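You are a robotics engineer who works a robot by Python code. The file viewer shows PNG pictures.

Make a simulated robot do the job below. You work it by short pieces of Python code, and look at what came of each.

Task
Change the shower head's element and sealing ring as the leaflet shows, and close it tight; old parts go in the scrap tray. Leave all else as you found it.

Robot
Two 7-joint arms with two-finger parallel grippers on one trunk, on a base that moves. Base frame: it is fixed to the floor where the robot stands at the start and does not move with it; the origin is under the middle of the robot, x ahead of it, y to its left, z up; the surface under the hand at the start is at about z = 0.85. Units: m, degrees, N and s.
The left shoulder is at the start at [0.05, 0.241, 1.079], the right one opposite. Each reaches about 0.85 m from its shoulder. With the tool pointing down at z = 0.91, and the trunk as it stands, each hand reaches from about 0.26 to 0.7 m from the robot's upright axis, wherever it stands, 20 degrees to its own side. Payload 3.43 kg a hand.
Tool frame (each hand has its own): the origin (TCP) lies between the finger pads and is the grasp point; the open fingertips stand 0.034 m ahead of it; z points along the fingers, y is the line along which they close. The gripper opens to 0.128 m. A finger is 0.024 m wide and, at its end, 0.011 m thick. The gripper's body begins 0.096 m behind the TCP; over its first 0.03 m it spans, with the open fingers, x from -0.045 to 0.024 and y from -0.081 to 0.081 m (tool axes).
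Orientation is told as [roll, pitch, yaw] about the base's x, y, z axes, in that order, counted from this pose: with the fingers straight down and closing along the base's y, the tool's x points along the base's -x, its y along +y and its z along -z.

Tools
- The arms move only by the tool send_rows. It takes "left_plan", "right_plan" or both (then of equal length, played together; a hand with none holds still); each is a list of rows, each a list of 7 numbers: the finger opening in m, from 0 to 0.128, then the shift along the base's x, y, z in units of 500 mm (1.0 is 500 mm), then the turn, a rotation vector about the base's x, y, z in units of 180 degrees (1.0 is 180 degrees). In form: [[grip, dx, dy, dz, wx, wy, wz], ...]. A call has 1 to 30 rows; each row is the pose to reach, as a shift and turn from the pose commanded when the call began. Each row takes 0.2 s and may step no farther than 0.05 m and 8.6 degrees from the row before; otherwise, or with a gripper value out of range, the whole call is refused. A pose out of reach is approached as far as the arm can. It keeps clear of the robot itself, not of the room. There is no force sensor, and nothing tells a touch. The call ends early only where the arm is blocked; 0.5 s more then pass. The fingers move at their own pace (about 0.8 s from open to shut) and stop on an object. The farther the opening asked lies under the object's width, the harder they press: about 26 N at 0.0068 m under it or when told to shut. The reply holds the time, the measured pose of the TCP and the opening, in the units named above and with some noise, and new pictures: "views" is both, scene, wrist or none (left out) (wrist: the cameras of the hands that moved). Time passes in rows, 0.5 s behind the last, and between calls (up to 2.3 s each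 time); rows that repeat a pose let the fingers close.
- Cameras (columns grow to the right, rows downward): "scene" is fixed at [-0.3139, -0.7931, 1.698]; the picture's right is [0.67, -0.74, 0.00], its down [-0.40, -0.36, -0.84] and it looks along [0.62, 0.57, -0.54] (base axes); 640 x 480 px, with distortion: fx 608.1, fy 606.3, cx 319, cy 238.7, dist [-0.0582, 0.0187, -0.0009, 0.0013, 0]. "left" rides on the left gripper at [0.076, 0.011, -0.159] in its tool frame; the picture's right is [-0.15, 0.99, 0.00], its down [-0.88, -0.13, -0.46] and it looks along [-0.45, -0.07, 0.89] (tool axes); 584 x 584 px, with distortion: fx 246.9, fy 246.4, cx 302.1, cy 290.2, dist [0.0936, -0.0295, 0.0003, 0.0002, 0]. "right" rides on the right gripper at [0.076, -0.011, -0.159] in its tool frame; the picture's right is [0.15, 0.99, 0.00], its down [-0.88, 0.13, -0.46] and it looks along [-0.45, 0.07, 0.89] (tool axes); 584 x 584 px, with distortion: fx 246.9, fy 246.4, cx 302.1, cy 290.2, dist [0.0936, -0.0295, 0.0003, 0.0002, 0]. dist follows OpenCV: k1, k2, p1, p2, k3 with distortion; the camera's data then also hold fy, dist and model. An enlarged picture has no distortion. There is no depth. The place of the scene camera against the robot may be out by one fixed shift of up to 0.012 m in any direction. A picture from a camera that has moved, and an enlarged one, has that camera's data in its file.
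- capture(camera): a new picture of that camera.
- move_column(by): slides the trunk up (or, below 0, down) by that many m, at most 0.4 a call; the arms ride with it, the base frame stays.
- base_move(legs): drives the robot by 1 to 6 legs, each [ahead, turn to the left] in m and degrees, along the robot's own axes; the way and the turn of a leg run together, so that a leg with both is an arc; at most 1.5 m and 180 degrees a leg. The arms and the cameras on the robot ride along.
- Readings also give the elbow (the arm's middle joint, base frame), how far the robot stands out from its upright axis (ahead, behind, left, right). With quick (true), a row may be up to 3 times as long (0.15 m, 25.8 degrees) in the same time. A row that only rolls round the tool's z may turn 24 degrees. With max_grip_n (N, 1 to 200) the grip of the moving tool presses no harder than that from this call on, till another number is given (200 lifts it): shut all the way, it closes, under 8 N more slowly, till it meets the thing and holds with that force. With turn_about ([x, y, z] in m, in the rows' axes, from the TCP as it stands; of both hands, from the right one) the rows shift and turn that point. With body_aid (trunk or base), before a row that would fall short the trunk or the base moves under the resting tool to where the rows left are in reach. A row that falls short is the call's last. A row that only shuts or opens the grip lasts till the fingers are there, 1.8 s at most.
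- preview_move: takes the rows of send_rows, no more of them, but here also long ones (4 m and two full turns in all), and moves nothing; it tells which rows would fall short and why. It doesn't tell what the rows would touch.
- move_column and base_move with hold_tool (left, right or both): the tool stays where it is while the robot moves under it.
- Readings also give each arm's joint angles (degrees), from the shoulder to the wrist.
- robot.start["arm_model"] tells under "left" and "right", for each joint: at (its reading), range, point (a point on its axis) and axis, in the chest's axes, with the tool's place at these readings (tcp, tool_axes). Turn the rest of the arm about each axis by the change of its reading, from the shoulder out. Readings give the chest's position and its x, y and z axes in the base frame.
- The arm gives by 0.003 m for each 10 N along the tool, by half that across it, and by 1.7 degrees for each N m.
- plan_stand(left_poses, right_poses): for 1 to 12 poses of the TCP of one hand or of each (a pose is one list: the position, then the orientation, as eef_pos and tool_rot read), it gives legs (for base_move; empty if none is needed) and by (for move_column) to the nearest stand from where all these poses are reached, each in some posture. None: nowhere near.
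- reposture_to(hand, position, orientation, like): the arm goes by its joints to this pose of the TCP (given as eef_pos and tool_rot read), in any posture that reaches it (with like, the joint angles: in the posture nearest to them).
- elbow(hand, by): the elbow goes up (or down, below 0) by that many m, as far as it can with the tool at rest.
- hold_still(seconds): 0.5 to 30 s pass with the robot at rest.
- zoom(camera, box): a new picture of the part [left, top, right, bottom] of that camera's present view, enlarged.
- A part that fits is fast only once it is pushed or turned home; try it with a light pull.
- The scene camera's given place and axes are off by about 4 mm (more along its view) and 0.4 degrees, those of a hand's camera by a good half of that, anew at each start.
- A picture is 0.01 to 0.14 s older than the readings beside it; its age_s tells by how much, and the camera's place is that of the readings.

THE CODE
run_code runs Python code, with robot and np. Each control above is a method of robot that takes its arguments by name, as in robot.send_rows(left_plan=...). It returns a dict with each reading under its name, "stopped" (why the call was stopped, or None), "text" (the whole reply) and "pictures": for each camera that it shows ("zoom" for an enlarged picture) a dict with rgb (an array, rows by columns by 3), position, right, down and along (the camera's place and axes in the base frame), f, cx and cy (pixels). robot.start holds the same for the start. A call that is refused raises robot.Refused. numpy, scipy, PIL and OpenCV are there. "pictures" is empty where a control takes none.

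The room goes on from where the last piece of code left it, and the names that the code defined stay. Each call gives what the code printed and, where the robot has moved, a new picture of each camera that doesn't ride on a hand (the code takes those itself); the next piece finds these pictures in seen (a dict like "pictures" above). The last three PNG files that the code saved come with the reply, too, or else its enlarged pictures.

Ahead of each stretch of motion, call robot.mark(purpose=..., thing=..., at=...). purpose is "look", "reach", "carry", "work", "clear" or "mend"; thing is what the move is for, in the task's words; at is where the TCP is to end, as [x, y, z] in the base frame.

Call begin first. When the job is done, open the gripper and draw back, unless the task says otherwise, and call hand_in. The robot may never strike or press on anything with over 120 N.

Request:
begin()

```text
The code runs in /workdir/runs/start0.
time: 0.0
left_eef_pos: [0.275, 0.1336, 1.1318]
left_tool_rot: [-0.1, 0.0, 0.1]
left_width: 0.1279
left_joint angles: [122.1, 33.9, -65.9, 110.2, 133.8, -115.2, 92.7]
left_elbow: [0.272, 0.3979, 1.2293]
right_eef_pos: [0.358, -0.104, 1.2093]
right_tool_rot: [0.0, 0.1, 0.0]
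right_width: 0.1281
right_joint angles: [140.1, 22.3, -90.3, 78.4, -45.3, 115.2, -113.6]
right_elbow: [0.2391, -0.3389, 1.3058]
trunk travel left (down, up): [-0.25, 0.151]
robot x, y, heading: [-0.0033, 0.0024, 0.2]
stands out: [0.403, 0.28, 0.466, 0.402]
chest position: [-0.0008, 0.0003, 1.0795]
chest axes: [[1.0, 0.0, 0.0], [0.0, 1.0, 0.0], [0.0, 0.0, 1.0]]
at 0 s; pictures: scene
```

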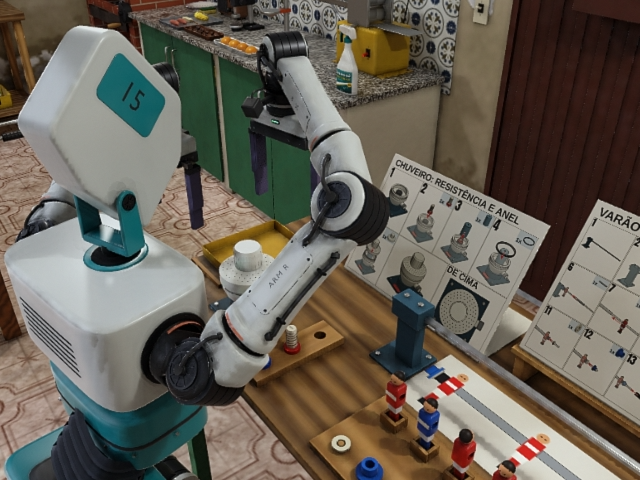

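```python
from PIL import Image
import cv2
def save(p,name):
    Image.fromarray(p['rgb']).save(name)
print(robot.start.keys())
z=robot.zoom(camera='scene',box=[340,140,560,360])
save(z['pictures']['zoom'],'leaf.png')
l=robot.capture(camera='left'); save(l['pictures']['left'],'left.png')
r=robot.capture(camera='right'); save(r['pictures']['right'],'right.png')
print(z['text'])
print({k:v for k,v in z['pictures']['zoom'].items() if k!='rgb'})
print({k:v for k,v in l['pictures']['left'].items() if k!='rgb'})
print({k:v for k,v in r['pictures']['right'].items() if k!='rgb'})
print(robot.start['arm_model'])
```

```text
dict_keys(['stopped', 'text', 'time', 'left_eef_pos', 'left_tool_rot', 'left_width', 'left_joint angles', 'left_elbow', 'right_eef_pos', 'right_tool_rot', 'right_width', 'right_joint angles', 'right_elbow', 'trunk travel left (down, up)', 'robot x, y, heading', 'stands out', 'chest position', 'chest axes', 'pictures', 'arm_model'])
2.15 times; it has an f, cx and cy of its own
{'position': array([-0.3139, -0.7931,  1.698 ]), 'right': array([ 0.6744, -0.7383,  0.    ]), 'down': array([-0.3951, -0.3609, -0.8448]), 'along': array([ 0.6237,  0.5697, -0.5351]), 'f': 1309.8, 'cx': 35.2, 'cy': 214.9, 'age_s': 0.119}
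{'position': array([0.1987, 0.1442, 1.2921]), 'right': array([ 1.450e-01,  9.895e-01, -6.000e-04]), 'down': array([ 0.8808, -0.1288,  0.4558]), 'along': array([ 0.4509, -0.0666, -0.8901]), 'f': 246.9, 'cx': 302.1, 'cy': 290.2, 'fy': 246.4, 'dist': array([ 0.0936, -0.0295,  0.0003,  0.0002,  0.    ]), 'model': 'radial', 'age_s': 0.117}
{'position': array([ 0.2823, -0.1138,  1.3693]), 'right': array([-1.481e-01,  9.890e-01,  5.000e-04]), 'down': array([0.8796, 0.1314, 0.4572]), 'along': array([ 0.4521,  0.0681, -0.8894]), 'f': 246.9, 'cx': 302.1, 'cy': 290.2, 'fy': 246.4, 'dist': array([ 0.0936, -0.0295,  0.0003,  0.0002,  0.    ]), 'model': 'radial', 'age_s': 0.121}
{'left': {'at': [122.1, 33.91, -65.93, 110.17, 133.83, -115.17, 92.67], 'range': [[-66.0, 170.0], [-23.0, 147.0], [-147.0, 147.0], [2.0, 144.0], [-164.0, 164.0], [-115.0, 115.0], [-172.0, 172.0]], 'point': [[0.05, 0.1768, 0.0], [0.05, 0.2412, 0.0], [0.1154, 0.293, 0.041], [0.2722, 0.399, 0.149], [0.283, 0.3175, 0.2025], [0.2747, 0.1331, 0.2895], [0.2747, 0.1331, 0.2345]], 'axis': [[0.0, -1.0, 0.0], [-0.5314, 0.0, 0.8471], [-0.703, -0.5579, -0.441], [0.6779, -0.3385, -0.6526], [0.0407, 0.9036, -0.4264], [-0.999, 0.045, 0.0], [0.0, 0.0012, 1.0]], 'slides': [False, False, False, False, False, False, False], 'tcp': [0.2747, 0.1328, 0.0535], 'tool_axes': [[-1.0, -0.0016, 0.0], [-0.0016, 1.0, -0.0012], [0.0, -0.0012, -1.0]]}, 'right': {'at': [140.13, 22.34, -90.33, 78.37, -45.25, 115.16, -113.61], 'range': [[-66.0, 170.0], [-23.0, 147.0], [-147.0, 147.0], [2.0, 144.0], [-164.0, 164.0], [-115.0, 115.0], [-172.0, 172.0]], 'point': [[0.05, -0.1767, 0.0], [0.05, -0.2411, 0.0], [0.1051, -0.2765, 0.066], [0.2388, -0.3405, 0.2258], [0.2842, -0.272, 0.2794], [0.3581, -0.1028, 0.3661], [0.3582, -0.1028, 0.3111]], 'axis': [[0.0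, -1.0, 0.0], [0.7675, 0.0, -0.6411], [0.593, -0.38, 0.7099], [-0.7661, 0.0053, 0.6427], [0.3625, 0.8293, 0.4252], [-0.9163, 0.4006, -0.0001], [0.0001, 0.0, -1.0]], 'slides': [False, False, False, False, False, False, False], 'tcp': [0.3582, -0.1028, 0.1301], 'tool_axes': [[-1.0, 0.0, -0.0001], [0.0, 1.0, 0.0], [0.0001, 0.0, -1.0]]}}
at 0 s; pictures: leaf.png, left.png, right.png
```

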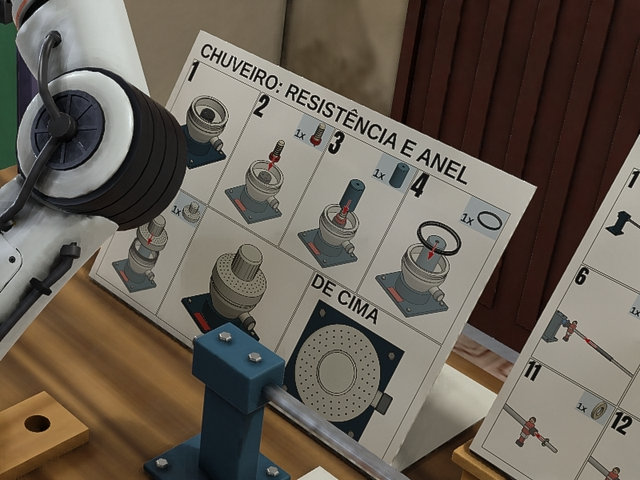

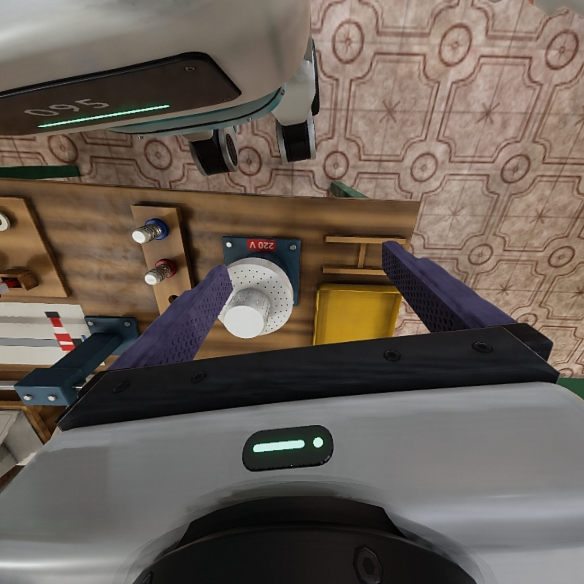

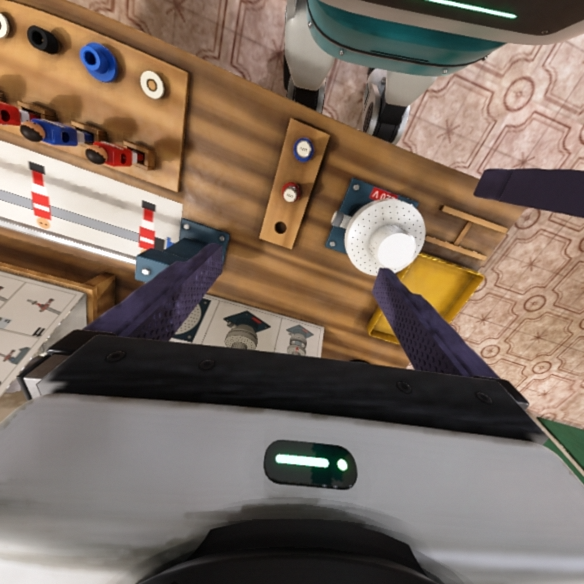

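```python
def zoom(cam,box,name):
    z=robot.zoom(camera=cam,box=box)['pictures']['zoom']
    save(z,name); return z
z1=zoom('scene',[370,155,480,240],'a.png')
z2=zoom('scene',[440,190,550,300],'b.png')
z3=zoom('scene',[345,225,455,320],'c.png')
```

```text
at 0 s; pictures: a.png, b.png, c.png
```

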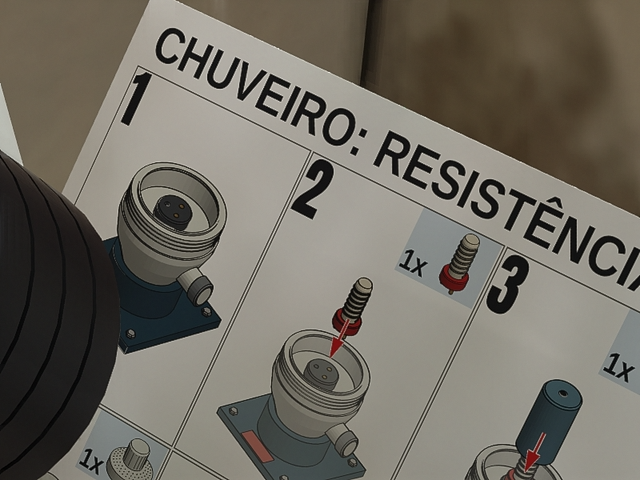

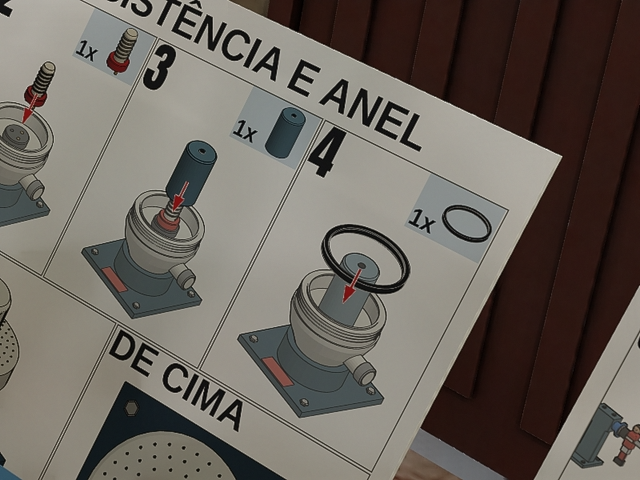

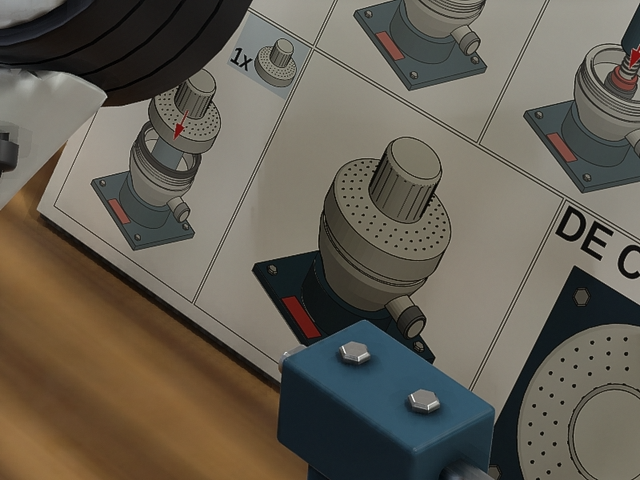

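```python
zl1=zoom('left',[110,190,270,350],'a.png')
zl2=zoom('left',[210,200,420,360],'b.png')
zr1=zoom('right',[240,110,440,290],'c.png')
```

```text
at 0 s; pictures: a.png, b.png, c.png
```

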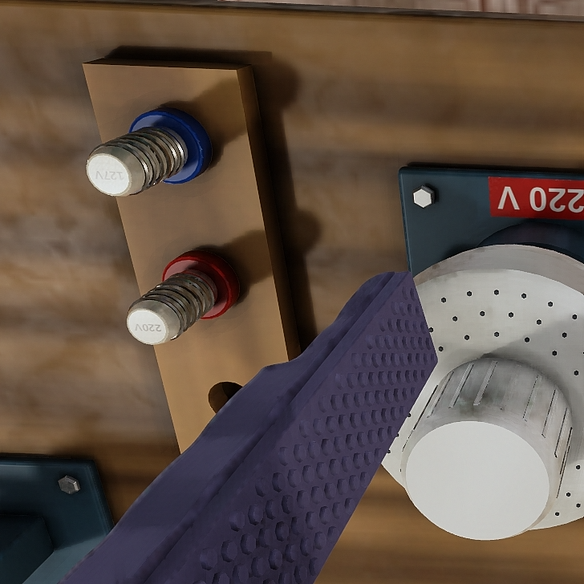

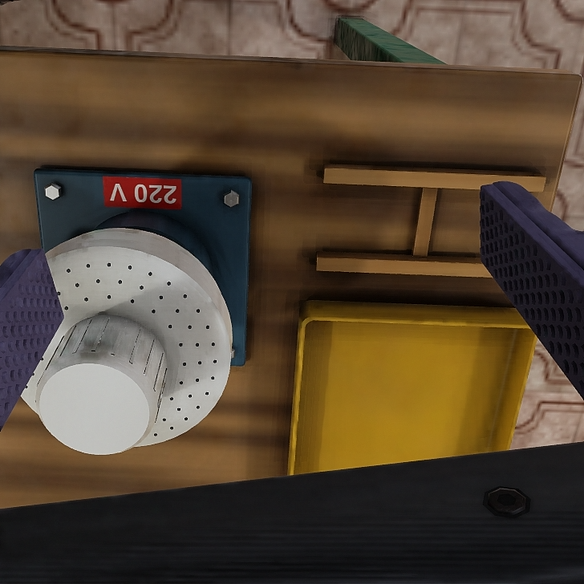

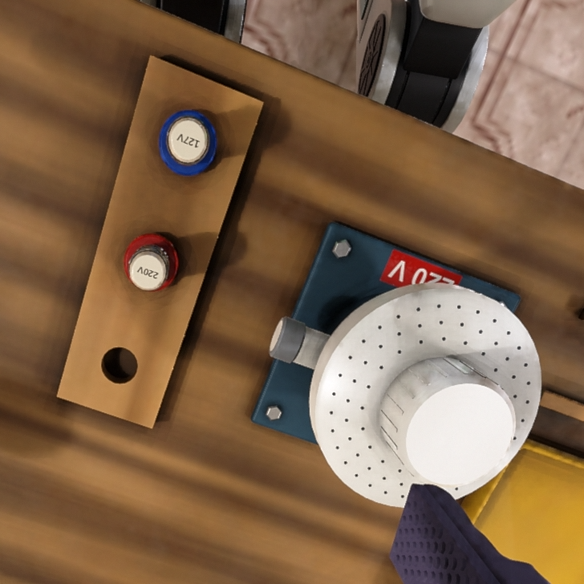

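```python
zs1=zoom('scene',[180,205,350,335],'a.png')
zr2=zoom('right',[330,170,530,370],'b.png')
zs2=zoom('scene',[230,290,390,410],'c.png')
```

```text
at 0 s; pictures: a.png, b.png, c.png
```

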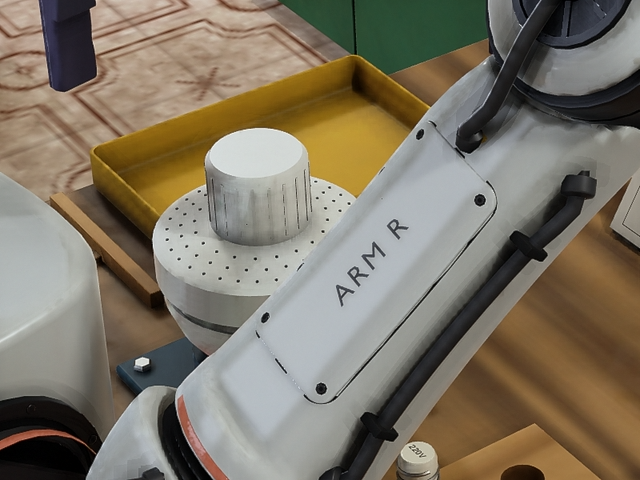

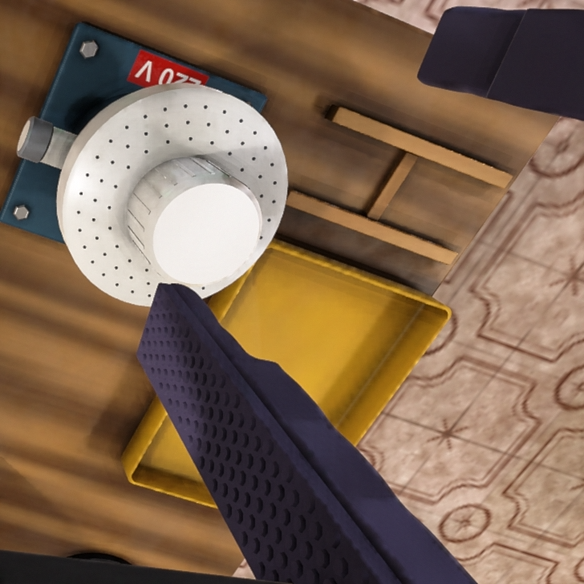

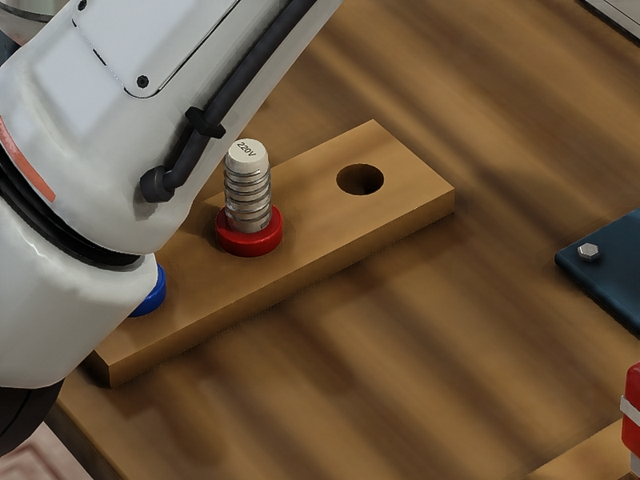

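```python
from scipy.spatial.transform import Rotation as Rot
from scipy.optimize import least_squares
def ray(p,u,v):
    f=p['f']; fy=p.get('fy',f)
    if 'dist' in p and p['dist'] is not None:
        K=np.array([[f,0,p['cx']],[0,fy,p['cy']],[0,0,1.]])
        x,y=cv2.undistortPointsIter(np.array([[[u,v]]],float),K,np.array(p['dist'],float),None,None,(3,100,1e-10))[0,0]
    else:
        x=(u-p['cx'])/f; y=(v-p['cy'])/fy
    d=x*np.array(p['right'])+y*np.array(p['down'])+np.array(p['along'])
    return np.array(p['position'],float), d/np.linalg.norm(d)
def proj(p,X):
    X=np.atleast_2d(np.array(X,float))-np.array(p['position'])
    M=np.linalg.inv(np.array([p['right'],p['down'],p['along']]).T)
    c=X@M.T
    x=c[:,0]/c[:,2]; y=c[:,1]/c[:,2]
    if 'dist' in p and p['dist'] is not None:
        k1,k2,p1,p2,k3=p['dist']; r2=x*x+y*y
        s=1+k1*r2+k2*r2**2+k3*r2**3
        x,y=x*s+2*p1*x*y+p2*(r2+2*x*x), y*s+p1*(r2+2*y*y)+2*p2*x*y
    return np.stack([p['f']*x+p['cx'],p.get('fy',p['f'])*y+p['cy']],1)
def onz(p,u,v,z):
    o,d=ray(p,u,v); return o+d*(z-o[2])/d[2]
def tri(*obs):
    A=np.zeros((3,3)); b=np.zeros(3); rs=[]
    for p,u,v in obs:
        o,d=ray(p,u,v); P=np.eye(3)-np.outer(d,d); A+=P; b+=P@o; rs.append((o,P))
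    X=np.linalg.solve(A,b)
    return X.round(4),[round(float(np.linalg.norm(P@(X-o))),4) for o,P in rs]
np.set_printoptions(suppress=True,precision=4,linewidth=160)
print('knob top',tri((zl1,477,478),(zr1,459,434),(zs1,257,153)), tri((zl1,477,478),(zr1,459,434)))
print('red top',tri((zl1,146,326),(zr1,147,272),(zs2,247,150)),tri((zl1,146,326),(zr1,147,272)))
print('blue top',tri((zl1,108,174),(zr1,188,142)))
print('bolt near R',tri((zl1,422,196),(zr1,342,247),(zs1,142,362)))
print('rack corner near R',tri((zl1,83,63),(zr1,150,56)))
print('rack corner near L',tri((zl1,247,67),(zr1,263,102)))
print('rack corner far L',tri((zs2,374,120),(zr1,153,427)))
print('rack corner far R',tri((zs2,454,187),(zr1,57,397)))
print('hole',tri((zs2,360,179),(zr1,119,365)))
print('H corner',tri((zl2,324,168),(zr2,338,107)),tri((zl2,546,177),(zr2,513,177)))
print('tray corner',tri((zs1,91,150),(zr2,451,311)),tri((zs1,356,56),(zr2,123,463)))
zr3=zoom('right',[310,320,410,400],'a.png')
zr4=zoom('right',[170,280,340,380],'b.png')
```

```text
knob top (array([0.3774, 0.0397, 1.0052]), [0.0039, 0.0046, 0.0052]) (array([0.376 , 0.0397, 1.0142]), [0.0013, 0.0013])
red top (array([ 0.3354, -0.1296,  0.9047]), [0.004, 0.0029, 0.0046]) (array([ 0.3357, -0.1275,  0.9134]), [0.0007, 0.0007])
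blue top (array([ 0.2663, -0.1138,  0.9137]), [0.0009, 0.0009])
bolt near R (array([0.2906, 0.008 , 0.9111]), [0.0068, 0.0296, 0.0284])
rack corner near R (array([ 0.225 , -0.1421,  0.8563]), [0.0002, 0.0002])
rack corner near L (array([ 0.2377, -0.0716,  0.8493]), [0.0004, 0.0004])
rack corner far L (array([ 0.4513, -0.1101,  0.8375]), [0.0021, 0.0021])
rack corner far R (array([ 0.4368, -0.1816,  0.8417]), [0.0032, 0.0032])
hole (array([ 0.408 , -0.1398,  0.8406]), [0.0026, 0.0026])
H corner (array([0.32  , 0.1694, 0.8552]), [0.0009, 0.0009]) (array([0.3462, 0.3084, 0.8569]), [0.0015, 0.0015])
tray corner (array([0.4588, 0.3283, 0.837 ]), [0.003, 0.003]) (array([0.4846, 0.0381, 1.0303]), [0.0245, 0.0245])
at 0 s; pictures: a.png, b.png
```

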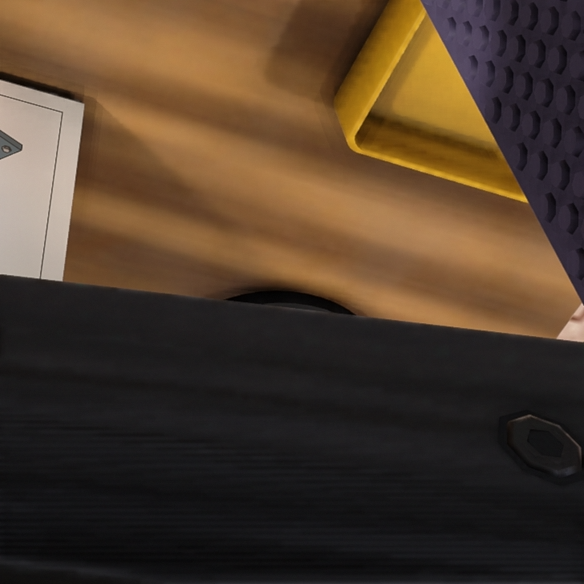

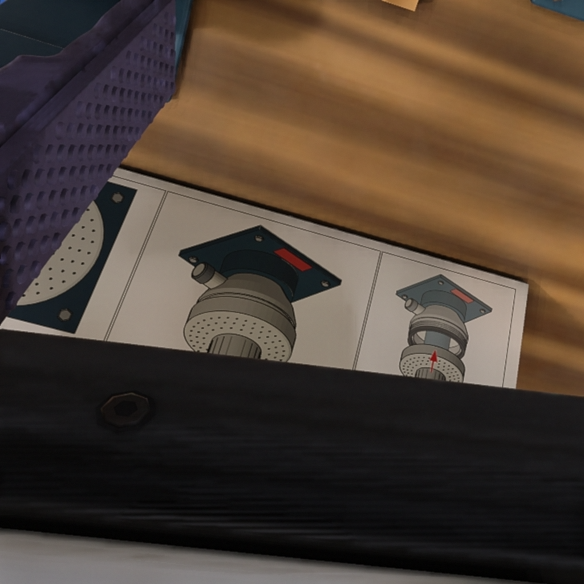

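```python
zlA=zoom('left',[205,240,305,340],'a.png')
zrA=zoom('right',[335,185,435,285],'b.png')
zsA=zoom('scene',[205,230,295,310],'c.png')
print(onz(zr3,285,291,0.85),onz(zr3,285,291,0.88))
print({k:v for k,v in zlA.items() if k!='rgb'})
```

```text
[0.734  0.1096 0.85  ] [0.7079 0.0967 0.88  ]
{'position': array([0.1987, 0.1442, 1.2921]), 'right': array([ 0.145 ,  0.9895, -0.0006]), 'down': array([ 0.8808, -0.1288,  0.4558]), 'along': array([ 0.4509, -0.0666, -0.8901]), 'f': 1443.6, 'cx': 563.7, 'cy': 293.1, 'age_s': 0.117}
at 0 s; pictures: a.png, b.png, c.png
```

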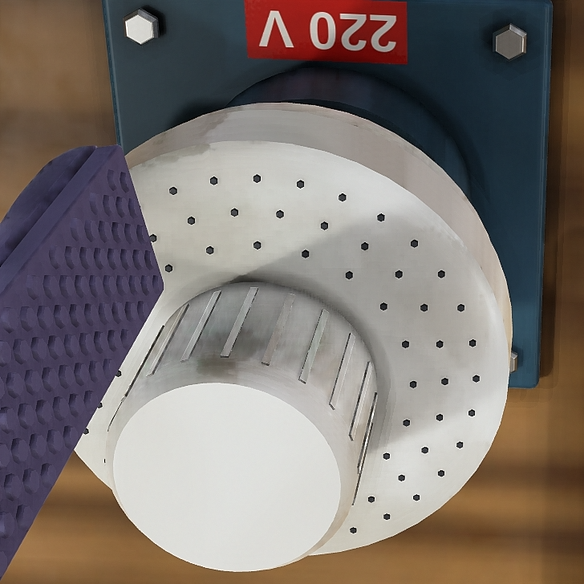

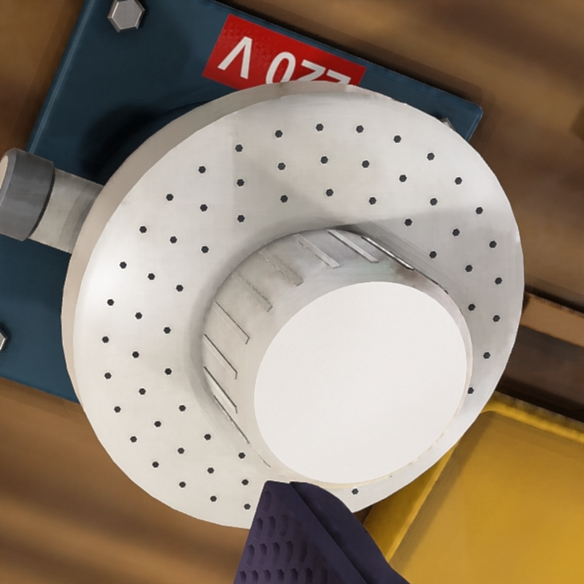

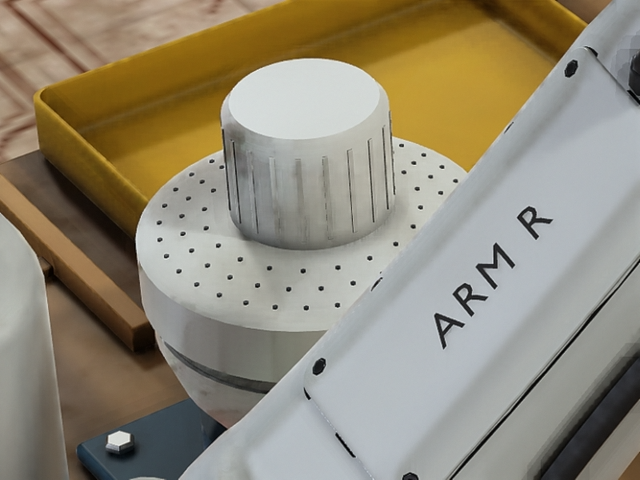

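```python
def fitcirc(obs,x0,fixz=None,fixr=None):
    # obs: list of (pic, pts)
    def unpack(x):
        return x[0],x[1],(x[2] if fixz is None else fixz),(x[3] if fixr is None else fixr)
    def res(x):
        cx,cy,z,r=unpack(x); out=[]
        for p,pts in obs:
            for u,v in pts:
                X=onz(p,u,v,z); out.append(np.hypot(X[0]-cx,X[1]-cy)-r)
        return np.array(out)
    s=least_squares(res,x0,x_scale=0.01)
    return np.array(unpack(s.x)).round(4), round(float(np.sqrt(np.mean(s.fun**2))),5)
kl=[(113,465),(140,407),(217,383),(300,410),(341,485),(320,541),(246,572),(150,537)]
kr=[(254,392),(290,317),(385,282),(445,308),(467,365),(440,435),(345,484),(272,450)]
ks=[(228,103),(255,70),(310,58),(360,70),(380,97),(352,129),(298,139),(245,126)]
print('knob',fitcirc([(zlA,kl),(zrA,kr)],[.376,.04,1.01,.03]))
for p,k in((zlA,kl),(zrA,kr),(zsA,ks)): print(fitcirc([(p,k)],[.376,.04,1.01,.03],fixz=1.014))
cl=[(135,168),(200,146),(250,141),(340,155),(420,198),(480,270),(508,370),(485,460),(420,522),(340,552),(85,460)]
cr=[(74,335),(95,240),(160,150),(250,104),(330,94),(420,108),(500,170),(523,270),(500,385),(430,470),(230,526),(140,485),(90,410)]
cs=[(136,235),(150,200),(200,162),(420,146),(460,168),(150,275),(200,312),(290,332)]
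print('cap',fitcirc([(zlA,cl),(zrA,cr)],[.376,.04,.97,.06]))
for p,k in((zlA,cl),(zrA,cr),(zsA,cs)): print(fitcirc([(p,k)],[.376,.04,1.01,.03],fixz=.968))
print('bolt',tri((zlA,141,25),(zrA,126,13)), tri((zlA,510,42),(zsA,119,439)))
def overlay(p,circs,name,pts=()):
    im=p['rgb'].copy()
    for cx,cy,z,r in circs:
        t=np.linspace(0,2*np.pi,120)
        q=proj(p,np.stack([cx+r*np.cos(t),cy+r*np.sin(t),z+0*t],1))
        for u,v in q: cv2.circle(im,(int(round(u)),int(round(v))),1,(0,255,0),-1)
    for X in pts:
        u,v=proj(p,X)[0]; cv2.drawMarker(im,(int(round(u)),int(round(v))),(255,0,255),cv2.MARKER_CROSS,10,1)
    Image.fromarray(im).save(name)
```

```text
knob (array([0.3769, 0.04  , 1.0148, 0.0264]), 0.00074)
(array([0.3765, 0.0393, 1.014 , 0.0263]), 0.00024)
(array([0.3781, 0.0408, 1.014 , 0.0265]), 0.00019)
(array([0.3616, 0.0244, 1.014 , 0.0259]), 0.00043)
cap (array([0.3768, 0.0403, 0.9609, 0.0632]), 0.00091)
(array([0.3723, 0.0425, 0.968 , 0.0613]), 0.00036)
(array([0.3758, 0.038 , 0.968 , 0.0625]), 0.00083)
(array([0.3538, 0.0153, 0.968 , 0.0609]), 0.00053)
bolt (array([ 0.3098, -0.0054,  0.8529]), [0.0008, 0.0008]) (array([0.3317, 0.1077, 0.8395]), [0.0035, 0.0035])
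at 0 s; pictures: none, as the robot has not moved
```

```python
for i in range(3):
    c=robot.capture(camera='left'); print(c.keys(), c['text'], c['pictures']['left']['position'])
def Rz(a): return Rot.from_euler('z',a,degrees=True)
pv=robot.preview_move(left_plan=[[0.09,(0.377-0.275)/.5,(0.04-0.1336)/.5,(1.06-1.132)/.5,0,0,-120/180],[0.09,(0.377-0.275)/.5,(0.04-0.1336)/.5,(1.0-1.132)/.5,0,0,-240/180],[0.0,(0.377-0.275)/.5,(0.04-0.1336)/.5,(1.0-1.132)/.5,0,0,-100/180],[0.0,(0.377-0.275)/.5,(0.04-0.1336)/.5,(1.0-1.132)/.5,0,0,60/180]],
   right_plan=[[0.128,0.05/.5,-0.18/.5,-0.1/.5,0,0,0]]*4)
print(pv)
```

```text
dict_keys(['stopped', 'text', 'taken', 'pictures']) taken [0.1987 0.1442 1.2921]
dict_keys(['stopped', 'text', 'taken', 'pictures']) taken [0.1987 0.1442 1.2921]
dict_keys(['stopped', 'text', 'taken', 'pictures']) taken [0.1987 0.1442 1.2921]
{'stopped': None, 'text': 'every row is in reach', 'every row is in reach': '', 'pictures': {}}
at 0 s; pictures: scene
```

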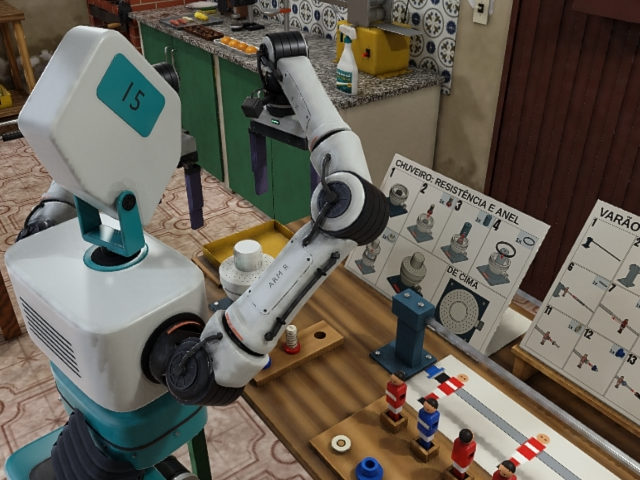

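```python
R0=Rot.from_matrix(np.diag([-1.,1,-1]))
cmd={'left':dict(p=np.array([0.2748,0.1333,1.1326]),Q=Rot.identity(),g=0.128),
     'right':dict(p=np.array([0.3582,-0.1035,1.2098]),Q=Rot.identity(),g=0.128)}
yawc={'left':0.,'right':0.}
last={}
def show(r,hands=('left','right')):
    last.update({k:v for k,v in r.items() if k!='pictures'})
    print('t',r.get('time'),'stopped',r['stopped'])
    for h in hands:
        print(' ',h,r[h+'_eef_pos'],r[h+'_tool_rot'],'w',r[h+'_width'],'j',r[h+'_joint angles'],'| cmd',cmd[h]['p'].round(4),round(yawc[h],1))
    extra=[l for l in r['text'].split('\n') if not any(l.startswith(k) for k in ('time','left_','right_','trunk travel','robot x','stands out','chest'))]
    if extra: print(extra)
def ease(n,k=0.25):
    # trapezoid speed profile
    t=(np.arange(n)+0.5)/n
    v=np.minimum(1,np.minimum(t,1-t)/k+0.15)
    s=np.cumsum(v); return s/s[-1]
def path(P,s,rad=0.03):
    # polyline with rounded corners, sampled at fractions s
    P=[np.array(p,float) for p in P]; pts=[P[0]]
    for i in range(1,len(P)-1):
        a,b,c=P[i-1],P[i],P[i+1]
        la=np.linalg.norm(b-a); lc=np.linalg.norm(c-b)
        r1=min(rad,la/2 if i>1 else la*0.6); r2=min(rad,lc/2 if i<len(P)-2 else lc*0.6)
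        p0=b+(a-b)/la*r1; p2=b+(c-b)/lc*r2
        for t in np.linspace(0,1,12): pts.append((1-t)**2*p0+2*t*(1-t)*b+t*t*p2)
    pts.append(P[-1]); pts=np.array(pts)
    L=np.r_[0,np.cumsum(np.linalg.norm(np.diff(pts,axis=0),axis=1))]
    if L[-1]<1e-9: return np.tile(P[0],(len(s),1)),0.
    return np.stack([np.interp(np.array(s)*L[-1],L,pts[:,k]) for k in range(3)],1),L[-1]
def rows_for(h,way,yaw=None,g=None,n=None,step=0.035,rad=0.03,yspan=(0,1),gspan=(0,1),ystep=8.4):
    c=cmd[h]; P=[c['p']]+[np.array(w,float) for w in way]
    dy=0 if yaw is None else yaw-yawc[h]
    def build(n):
        s=ease(n); pts,L=path(P,s,rad)
        t=(np.arange(n)+1)/n
        sy=np.clip((t-yspan[0])/(yspan[1]-yspan[0]),0,1)
        sg=np.clip((t-gspan[0])/(gspan[1]-gspan[0]),0,1)
        gg=c['g']+(0 if g is None else (g-c['g']))*sg
        return [[float(gg[i]),*map(float,(pts[i]-c['p'])/0.5),0.,0.,float(dy*sy[i]/180)] for i in range(n)]
    if n is None:
        for n in range(2,31):
            r=np.array([[0]*7]+build(n)); d=np.diff(r,axis=0)
            if np.linalg.norm(d[:,1:4],axis=1).max()*.5<=step and np.abs(d[:,6]).max()*180<=ystep: break
    return build(n)
def play(left=None,right=None,**kw):
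    n=max(len(x) for x in (left,right) if x is not None); a={}
    for h,x in (('left',left),('right',right)):
        if x is not None: a[h+'_plan']=[list(map(float,q)) for q in x]+[list(map(float,x[-1]))]*(n-len(x))
    r=robot.send_rows(**a,**kw)
    for h,x in (('left',left),('right',right)):
        if x is not None:
            e=np.array(x[-1],float); c=cmd[h]
            c['p']=c['p']+e[1:4]*0.5; c['Q']=Rot.from_rotvec(e[4:7]*np.pi)*c['Q']; c['g']=float(e[0]); yawc[h]+=e[6]*180
    show(r,[h for h,x in (('left',left),('right',right)) if x is not None]); return r
def cap(cam,name=None):
    p=robot.capture(camera=cam)['pictures'][cam]
    if name: save(p,name)
    return p
def zoomat(cam,X,half,name,full=None):
    p=full or cap(cam); u,v=proj(p,X)[0]
    H,W=p['rgb'].shape[:2]; hw=half*W/H
    u=min(max(u,hw),W-hw); v=min(max(v,half),H-half)
    return zoom(cam,[int(round(u-hw)),int(round(v-half)),int(round(u+hw)),int(round(v+half))],name)
robot.mark(purpose='reach',thing="shower head's cap",at=[0.377,0.04,1.002])
L=rows_for('left',[[0.377,0.04,1.09]],yaw=-175,g=0.095)
Rr=rows_for('right',[[0.34,-0.26,1.12]],n=10)
print(len(L))
r=play(L,Rr)
pl=cap('left','left.png'); pr=cap('right','right.png')
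```

```text
21
t 4.9 stopped None
  left [0.3772, 0.0395, 1.0897] [-0.1, -0.1, -175.0] w 0.0951 j [122.0, 18.0, -83.5, 90.5, 121.7, -104.7, -96.4] | cmd [0.377 0.04  1.09 ] -175.0
  right [0.3406, -0.2599, 1.1197] [0.0, 0.1, 0.0] w 0.1281 j [140.6, 53.8, -98.8, 105.2, -51.5, 112.4, -123.1] | cmd [ 0.34 -0.26  1.12] 0.0
["left joints allow a turn about the tool's z of: [80.0, -300.0]", "right joints allow a turn about the tool's z of: [310.0, -50.0]"]
at 5 s; pictures: scene, left.png, right.png
```

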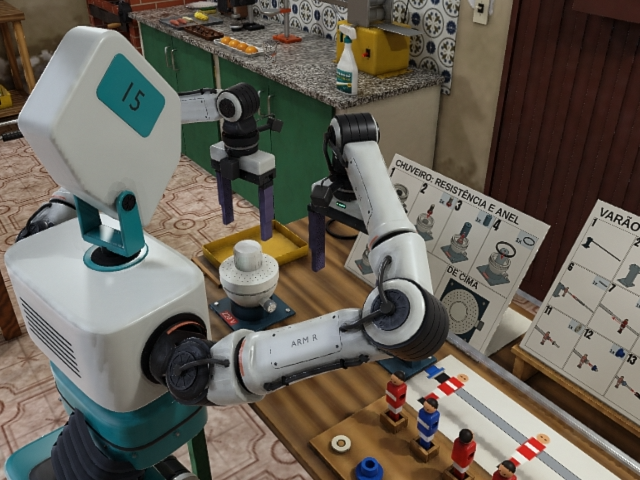

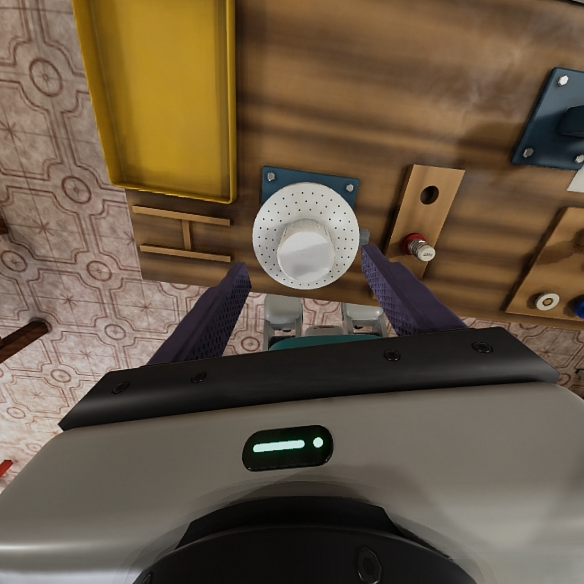

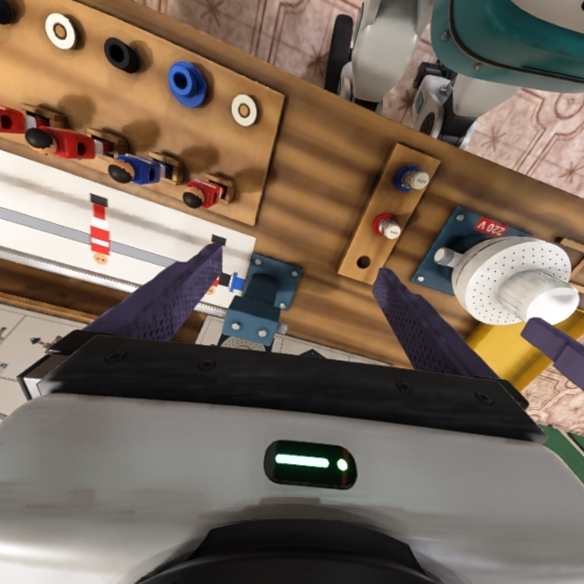

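```python
zlB=zoom('left',[245,175,367,297],'a.png')
zsR=zoom('scene',[290,195,390,270],'b.png')
zsB=zoom('scene',[190,225,330,335],'c.png')
```

```text
at 5 s; pictures: a.png, b.png, c.png
```

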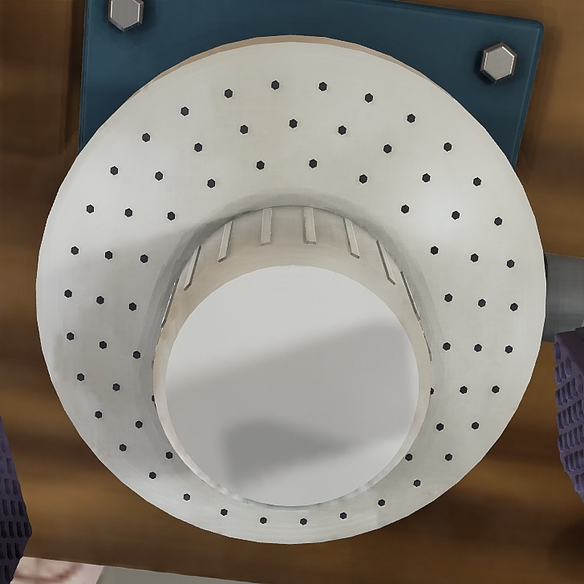

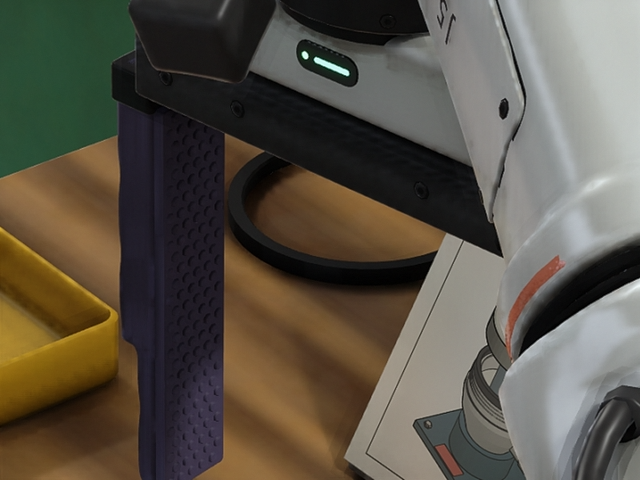

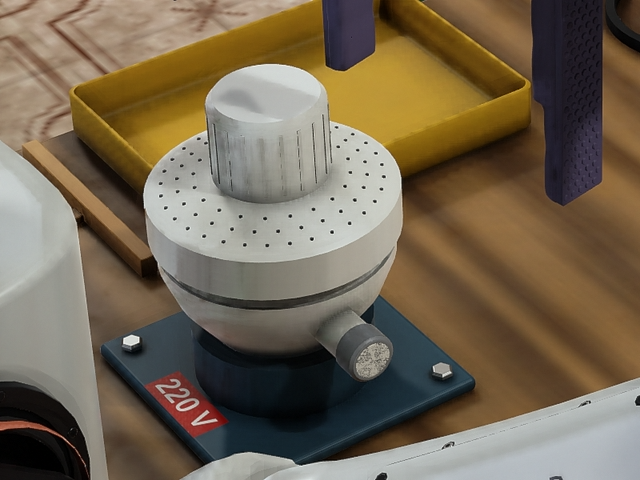

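```python
kl2=[(166,385),(195,305),(295,265),(380,300),(418,380),(390,462),(295,505),(200,468)]
cl2=[(36,290),(70,170),(160,78),(290,42),(420,75),(515,175),(546,300),(510,425),(420,510),(290,544),(160,508),(65,410)]
print('knob',fitcirc([(zlA,kl),(zlB,kl2)],[.376,.04,1.01,.03]), fitcirc([(zlB,kl2)],[.376,.04,1.01,.03],fixz=1.0148))
print('cap',fitcirc([(zlA,cl),(zlB,cl2)],[.376,.04,.97,.06]), fitcirc([(zlB,cl2)],[.376,.04,1.01,.03],fixz=.961))
print('all',fitcirc([(zlA,kl),(zlB,kl2),(zrA,kr)],[.376,.04,1.01,.03]),fitcirc([(zlA,cl),(zlB,cl2),(zrA,cr)],[.376,.04,.97,.06]))
print('bolt far L',tri((zlA,514,362),(zlB,125,12)),'far R',tri((zlB,497,62),(zr1,273,412)),tri((zlB,497,62),(zr1,273,412),(zsB,442,370)))
ro=[(229,205),(240,175),(262,153),(236,228),(260,250),(300,266),(350,272),(400,269),(430,262)]
for z in (0.835,0.845): print(fitcirc([(zsR,ro)],[.79,.12,.84,.06],fixz=z))
zb=zoom('scene',[215,262,290,322],'a.png')
overlay(zlB,[(.377,.04,1.0148,.0264),(.377,.04,.961,.0632),(.377,.04,.961,.03)],'b.png')
```

```text
knob (array([0.3734, 0.0387, 1.0178, 0.026 ]), 0.0016) (array([0.3714, 0.0367, 1.0148, 0.0264]), 0.00021)
cap (array([0.3732, 0.0381, 0.9649, 0.0626]), 0.00189) (array([0.3713, 0.036 , 0.961 , 0.0633]), 0.00025)
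all (array([0.3745, 0.0387, 1.0183, 0.0261]), 0.00176) (array([0.3742, 0.0384, 0.9658, 0.0626]), 0.00194)
bolt far L (array([0.4402, 0.0861, 0.8585]), [0.0052, 0.0052]) far R (array([ 0.4192, -0.0296,  0.8697]), [0.0007, 0.0007]) (array([ 0.4199, -0.0303,  0.8453]), [0.0045, 0.0074, 0.0041])
(array([0.7872, 0.1131, 0.835 , 0.0564]), 0.00096)
(array([0.7745, 0.1026, 0.845 , 0.0557]), 0.00095)
at 5 s; pictures: a.png, b.png
```

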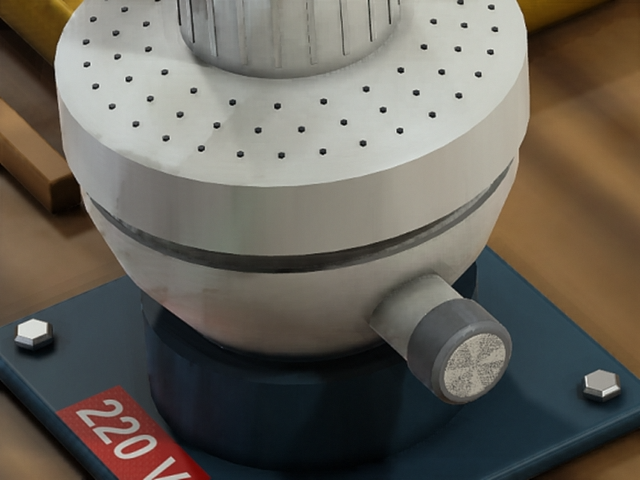

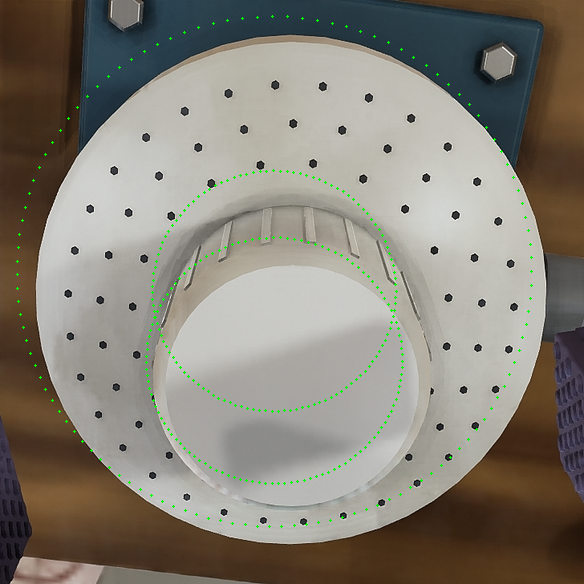

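```python
zlC=zoom('left',[340,150,480,290],'a.png')
zlD=zoom('left',[120,150,290,320],'b.png')
zrB=zoom('right',[330,135,500,305],'c.png')
```

```text
at 5 s; pictures: a.png, b.png, c.png
```

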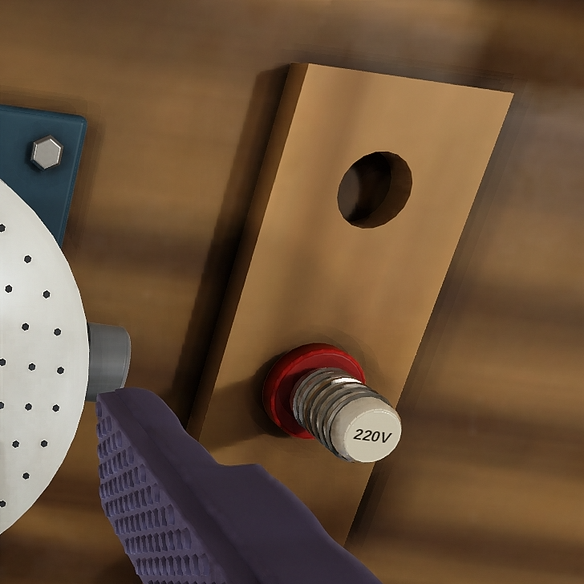

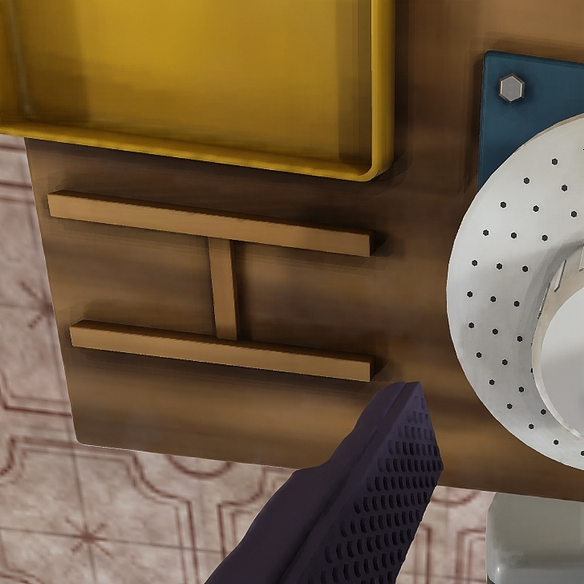

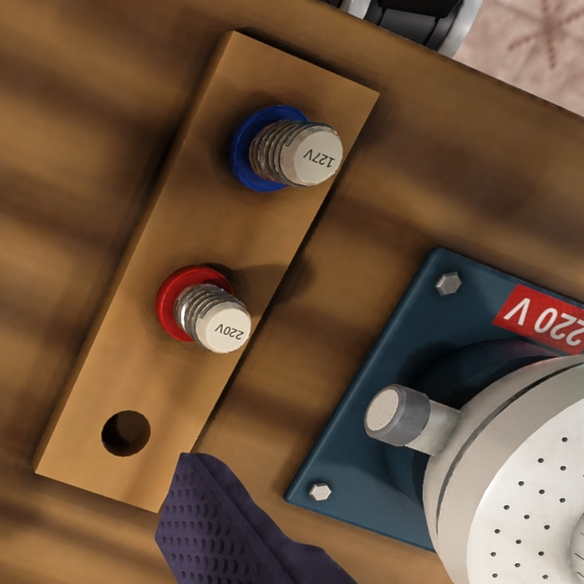

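```python
zrC=zoom('right',[440,200,584,344],'a.png')
zlE=zoom('left',[200,215,400,415],'b.png')
zrD=zoom('right',[190,210,410,430],'c.png')
```

```text
at 5 s; pictures: a.png, b.png, c.png
```

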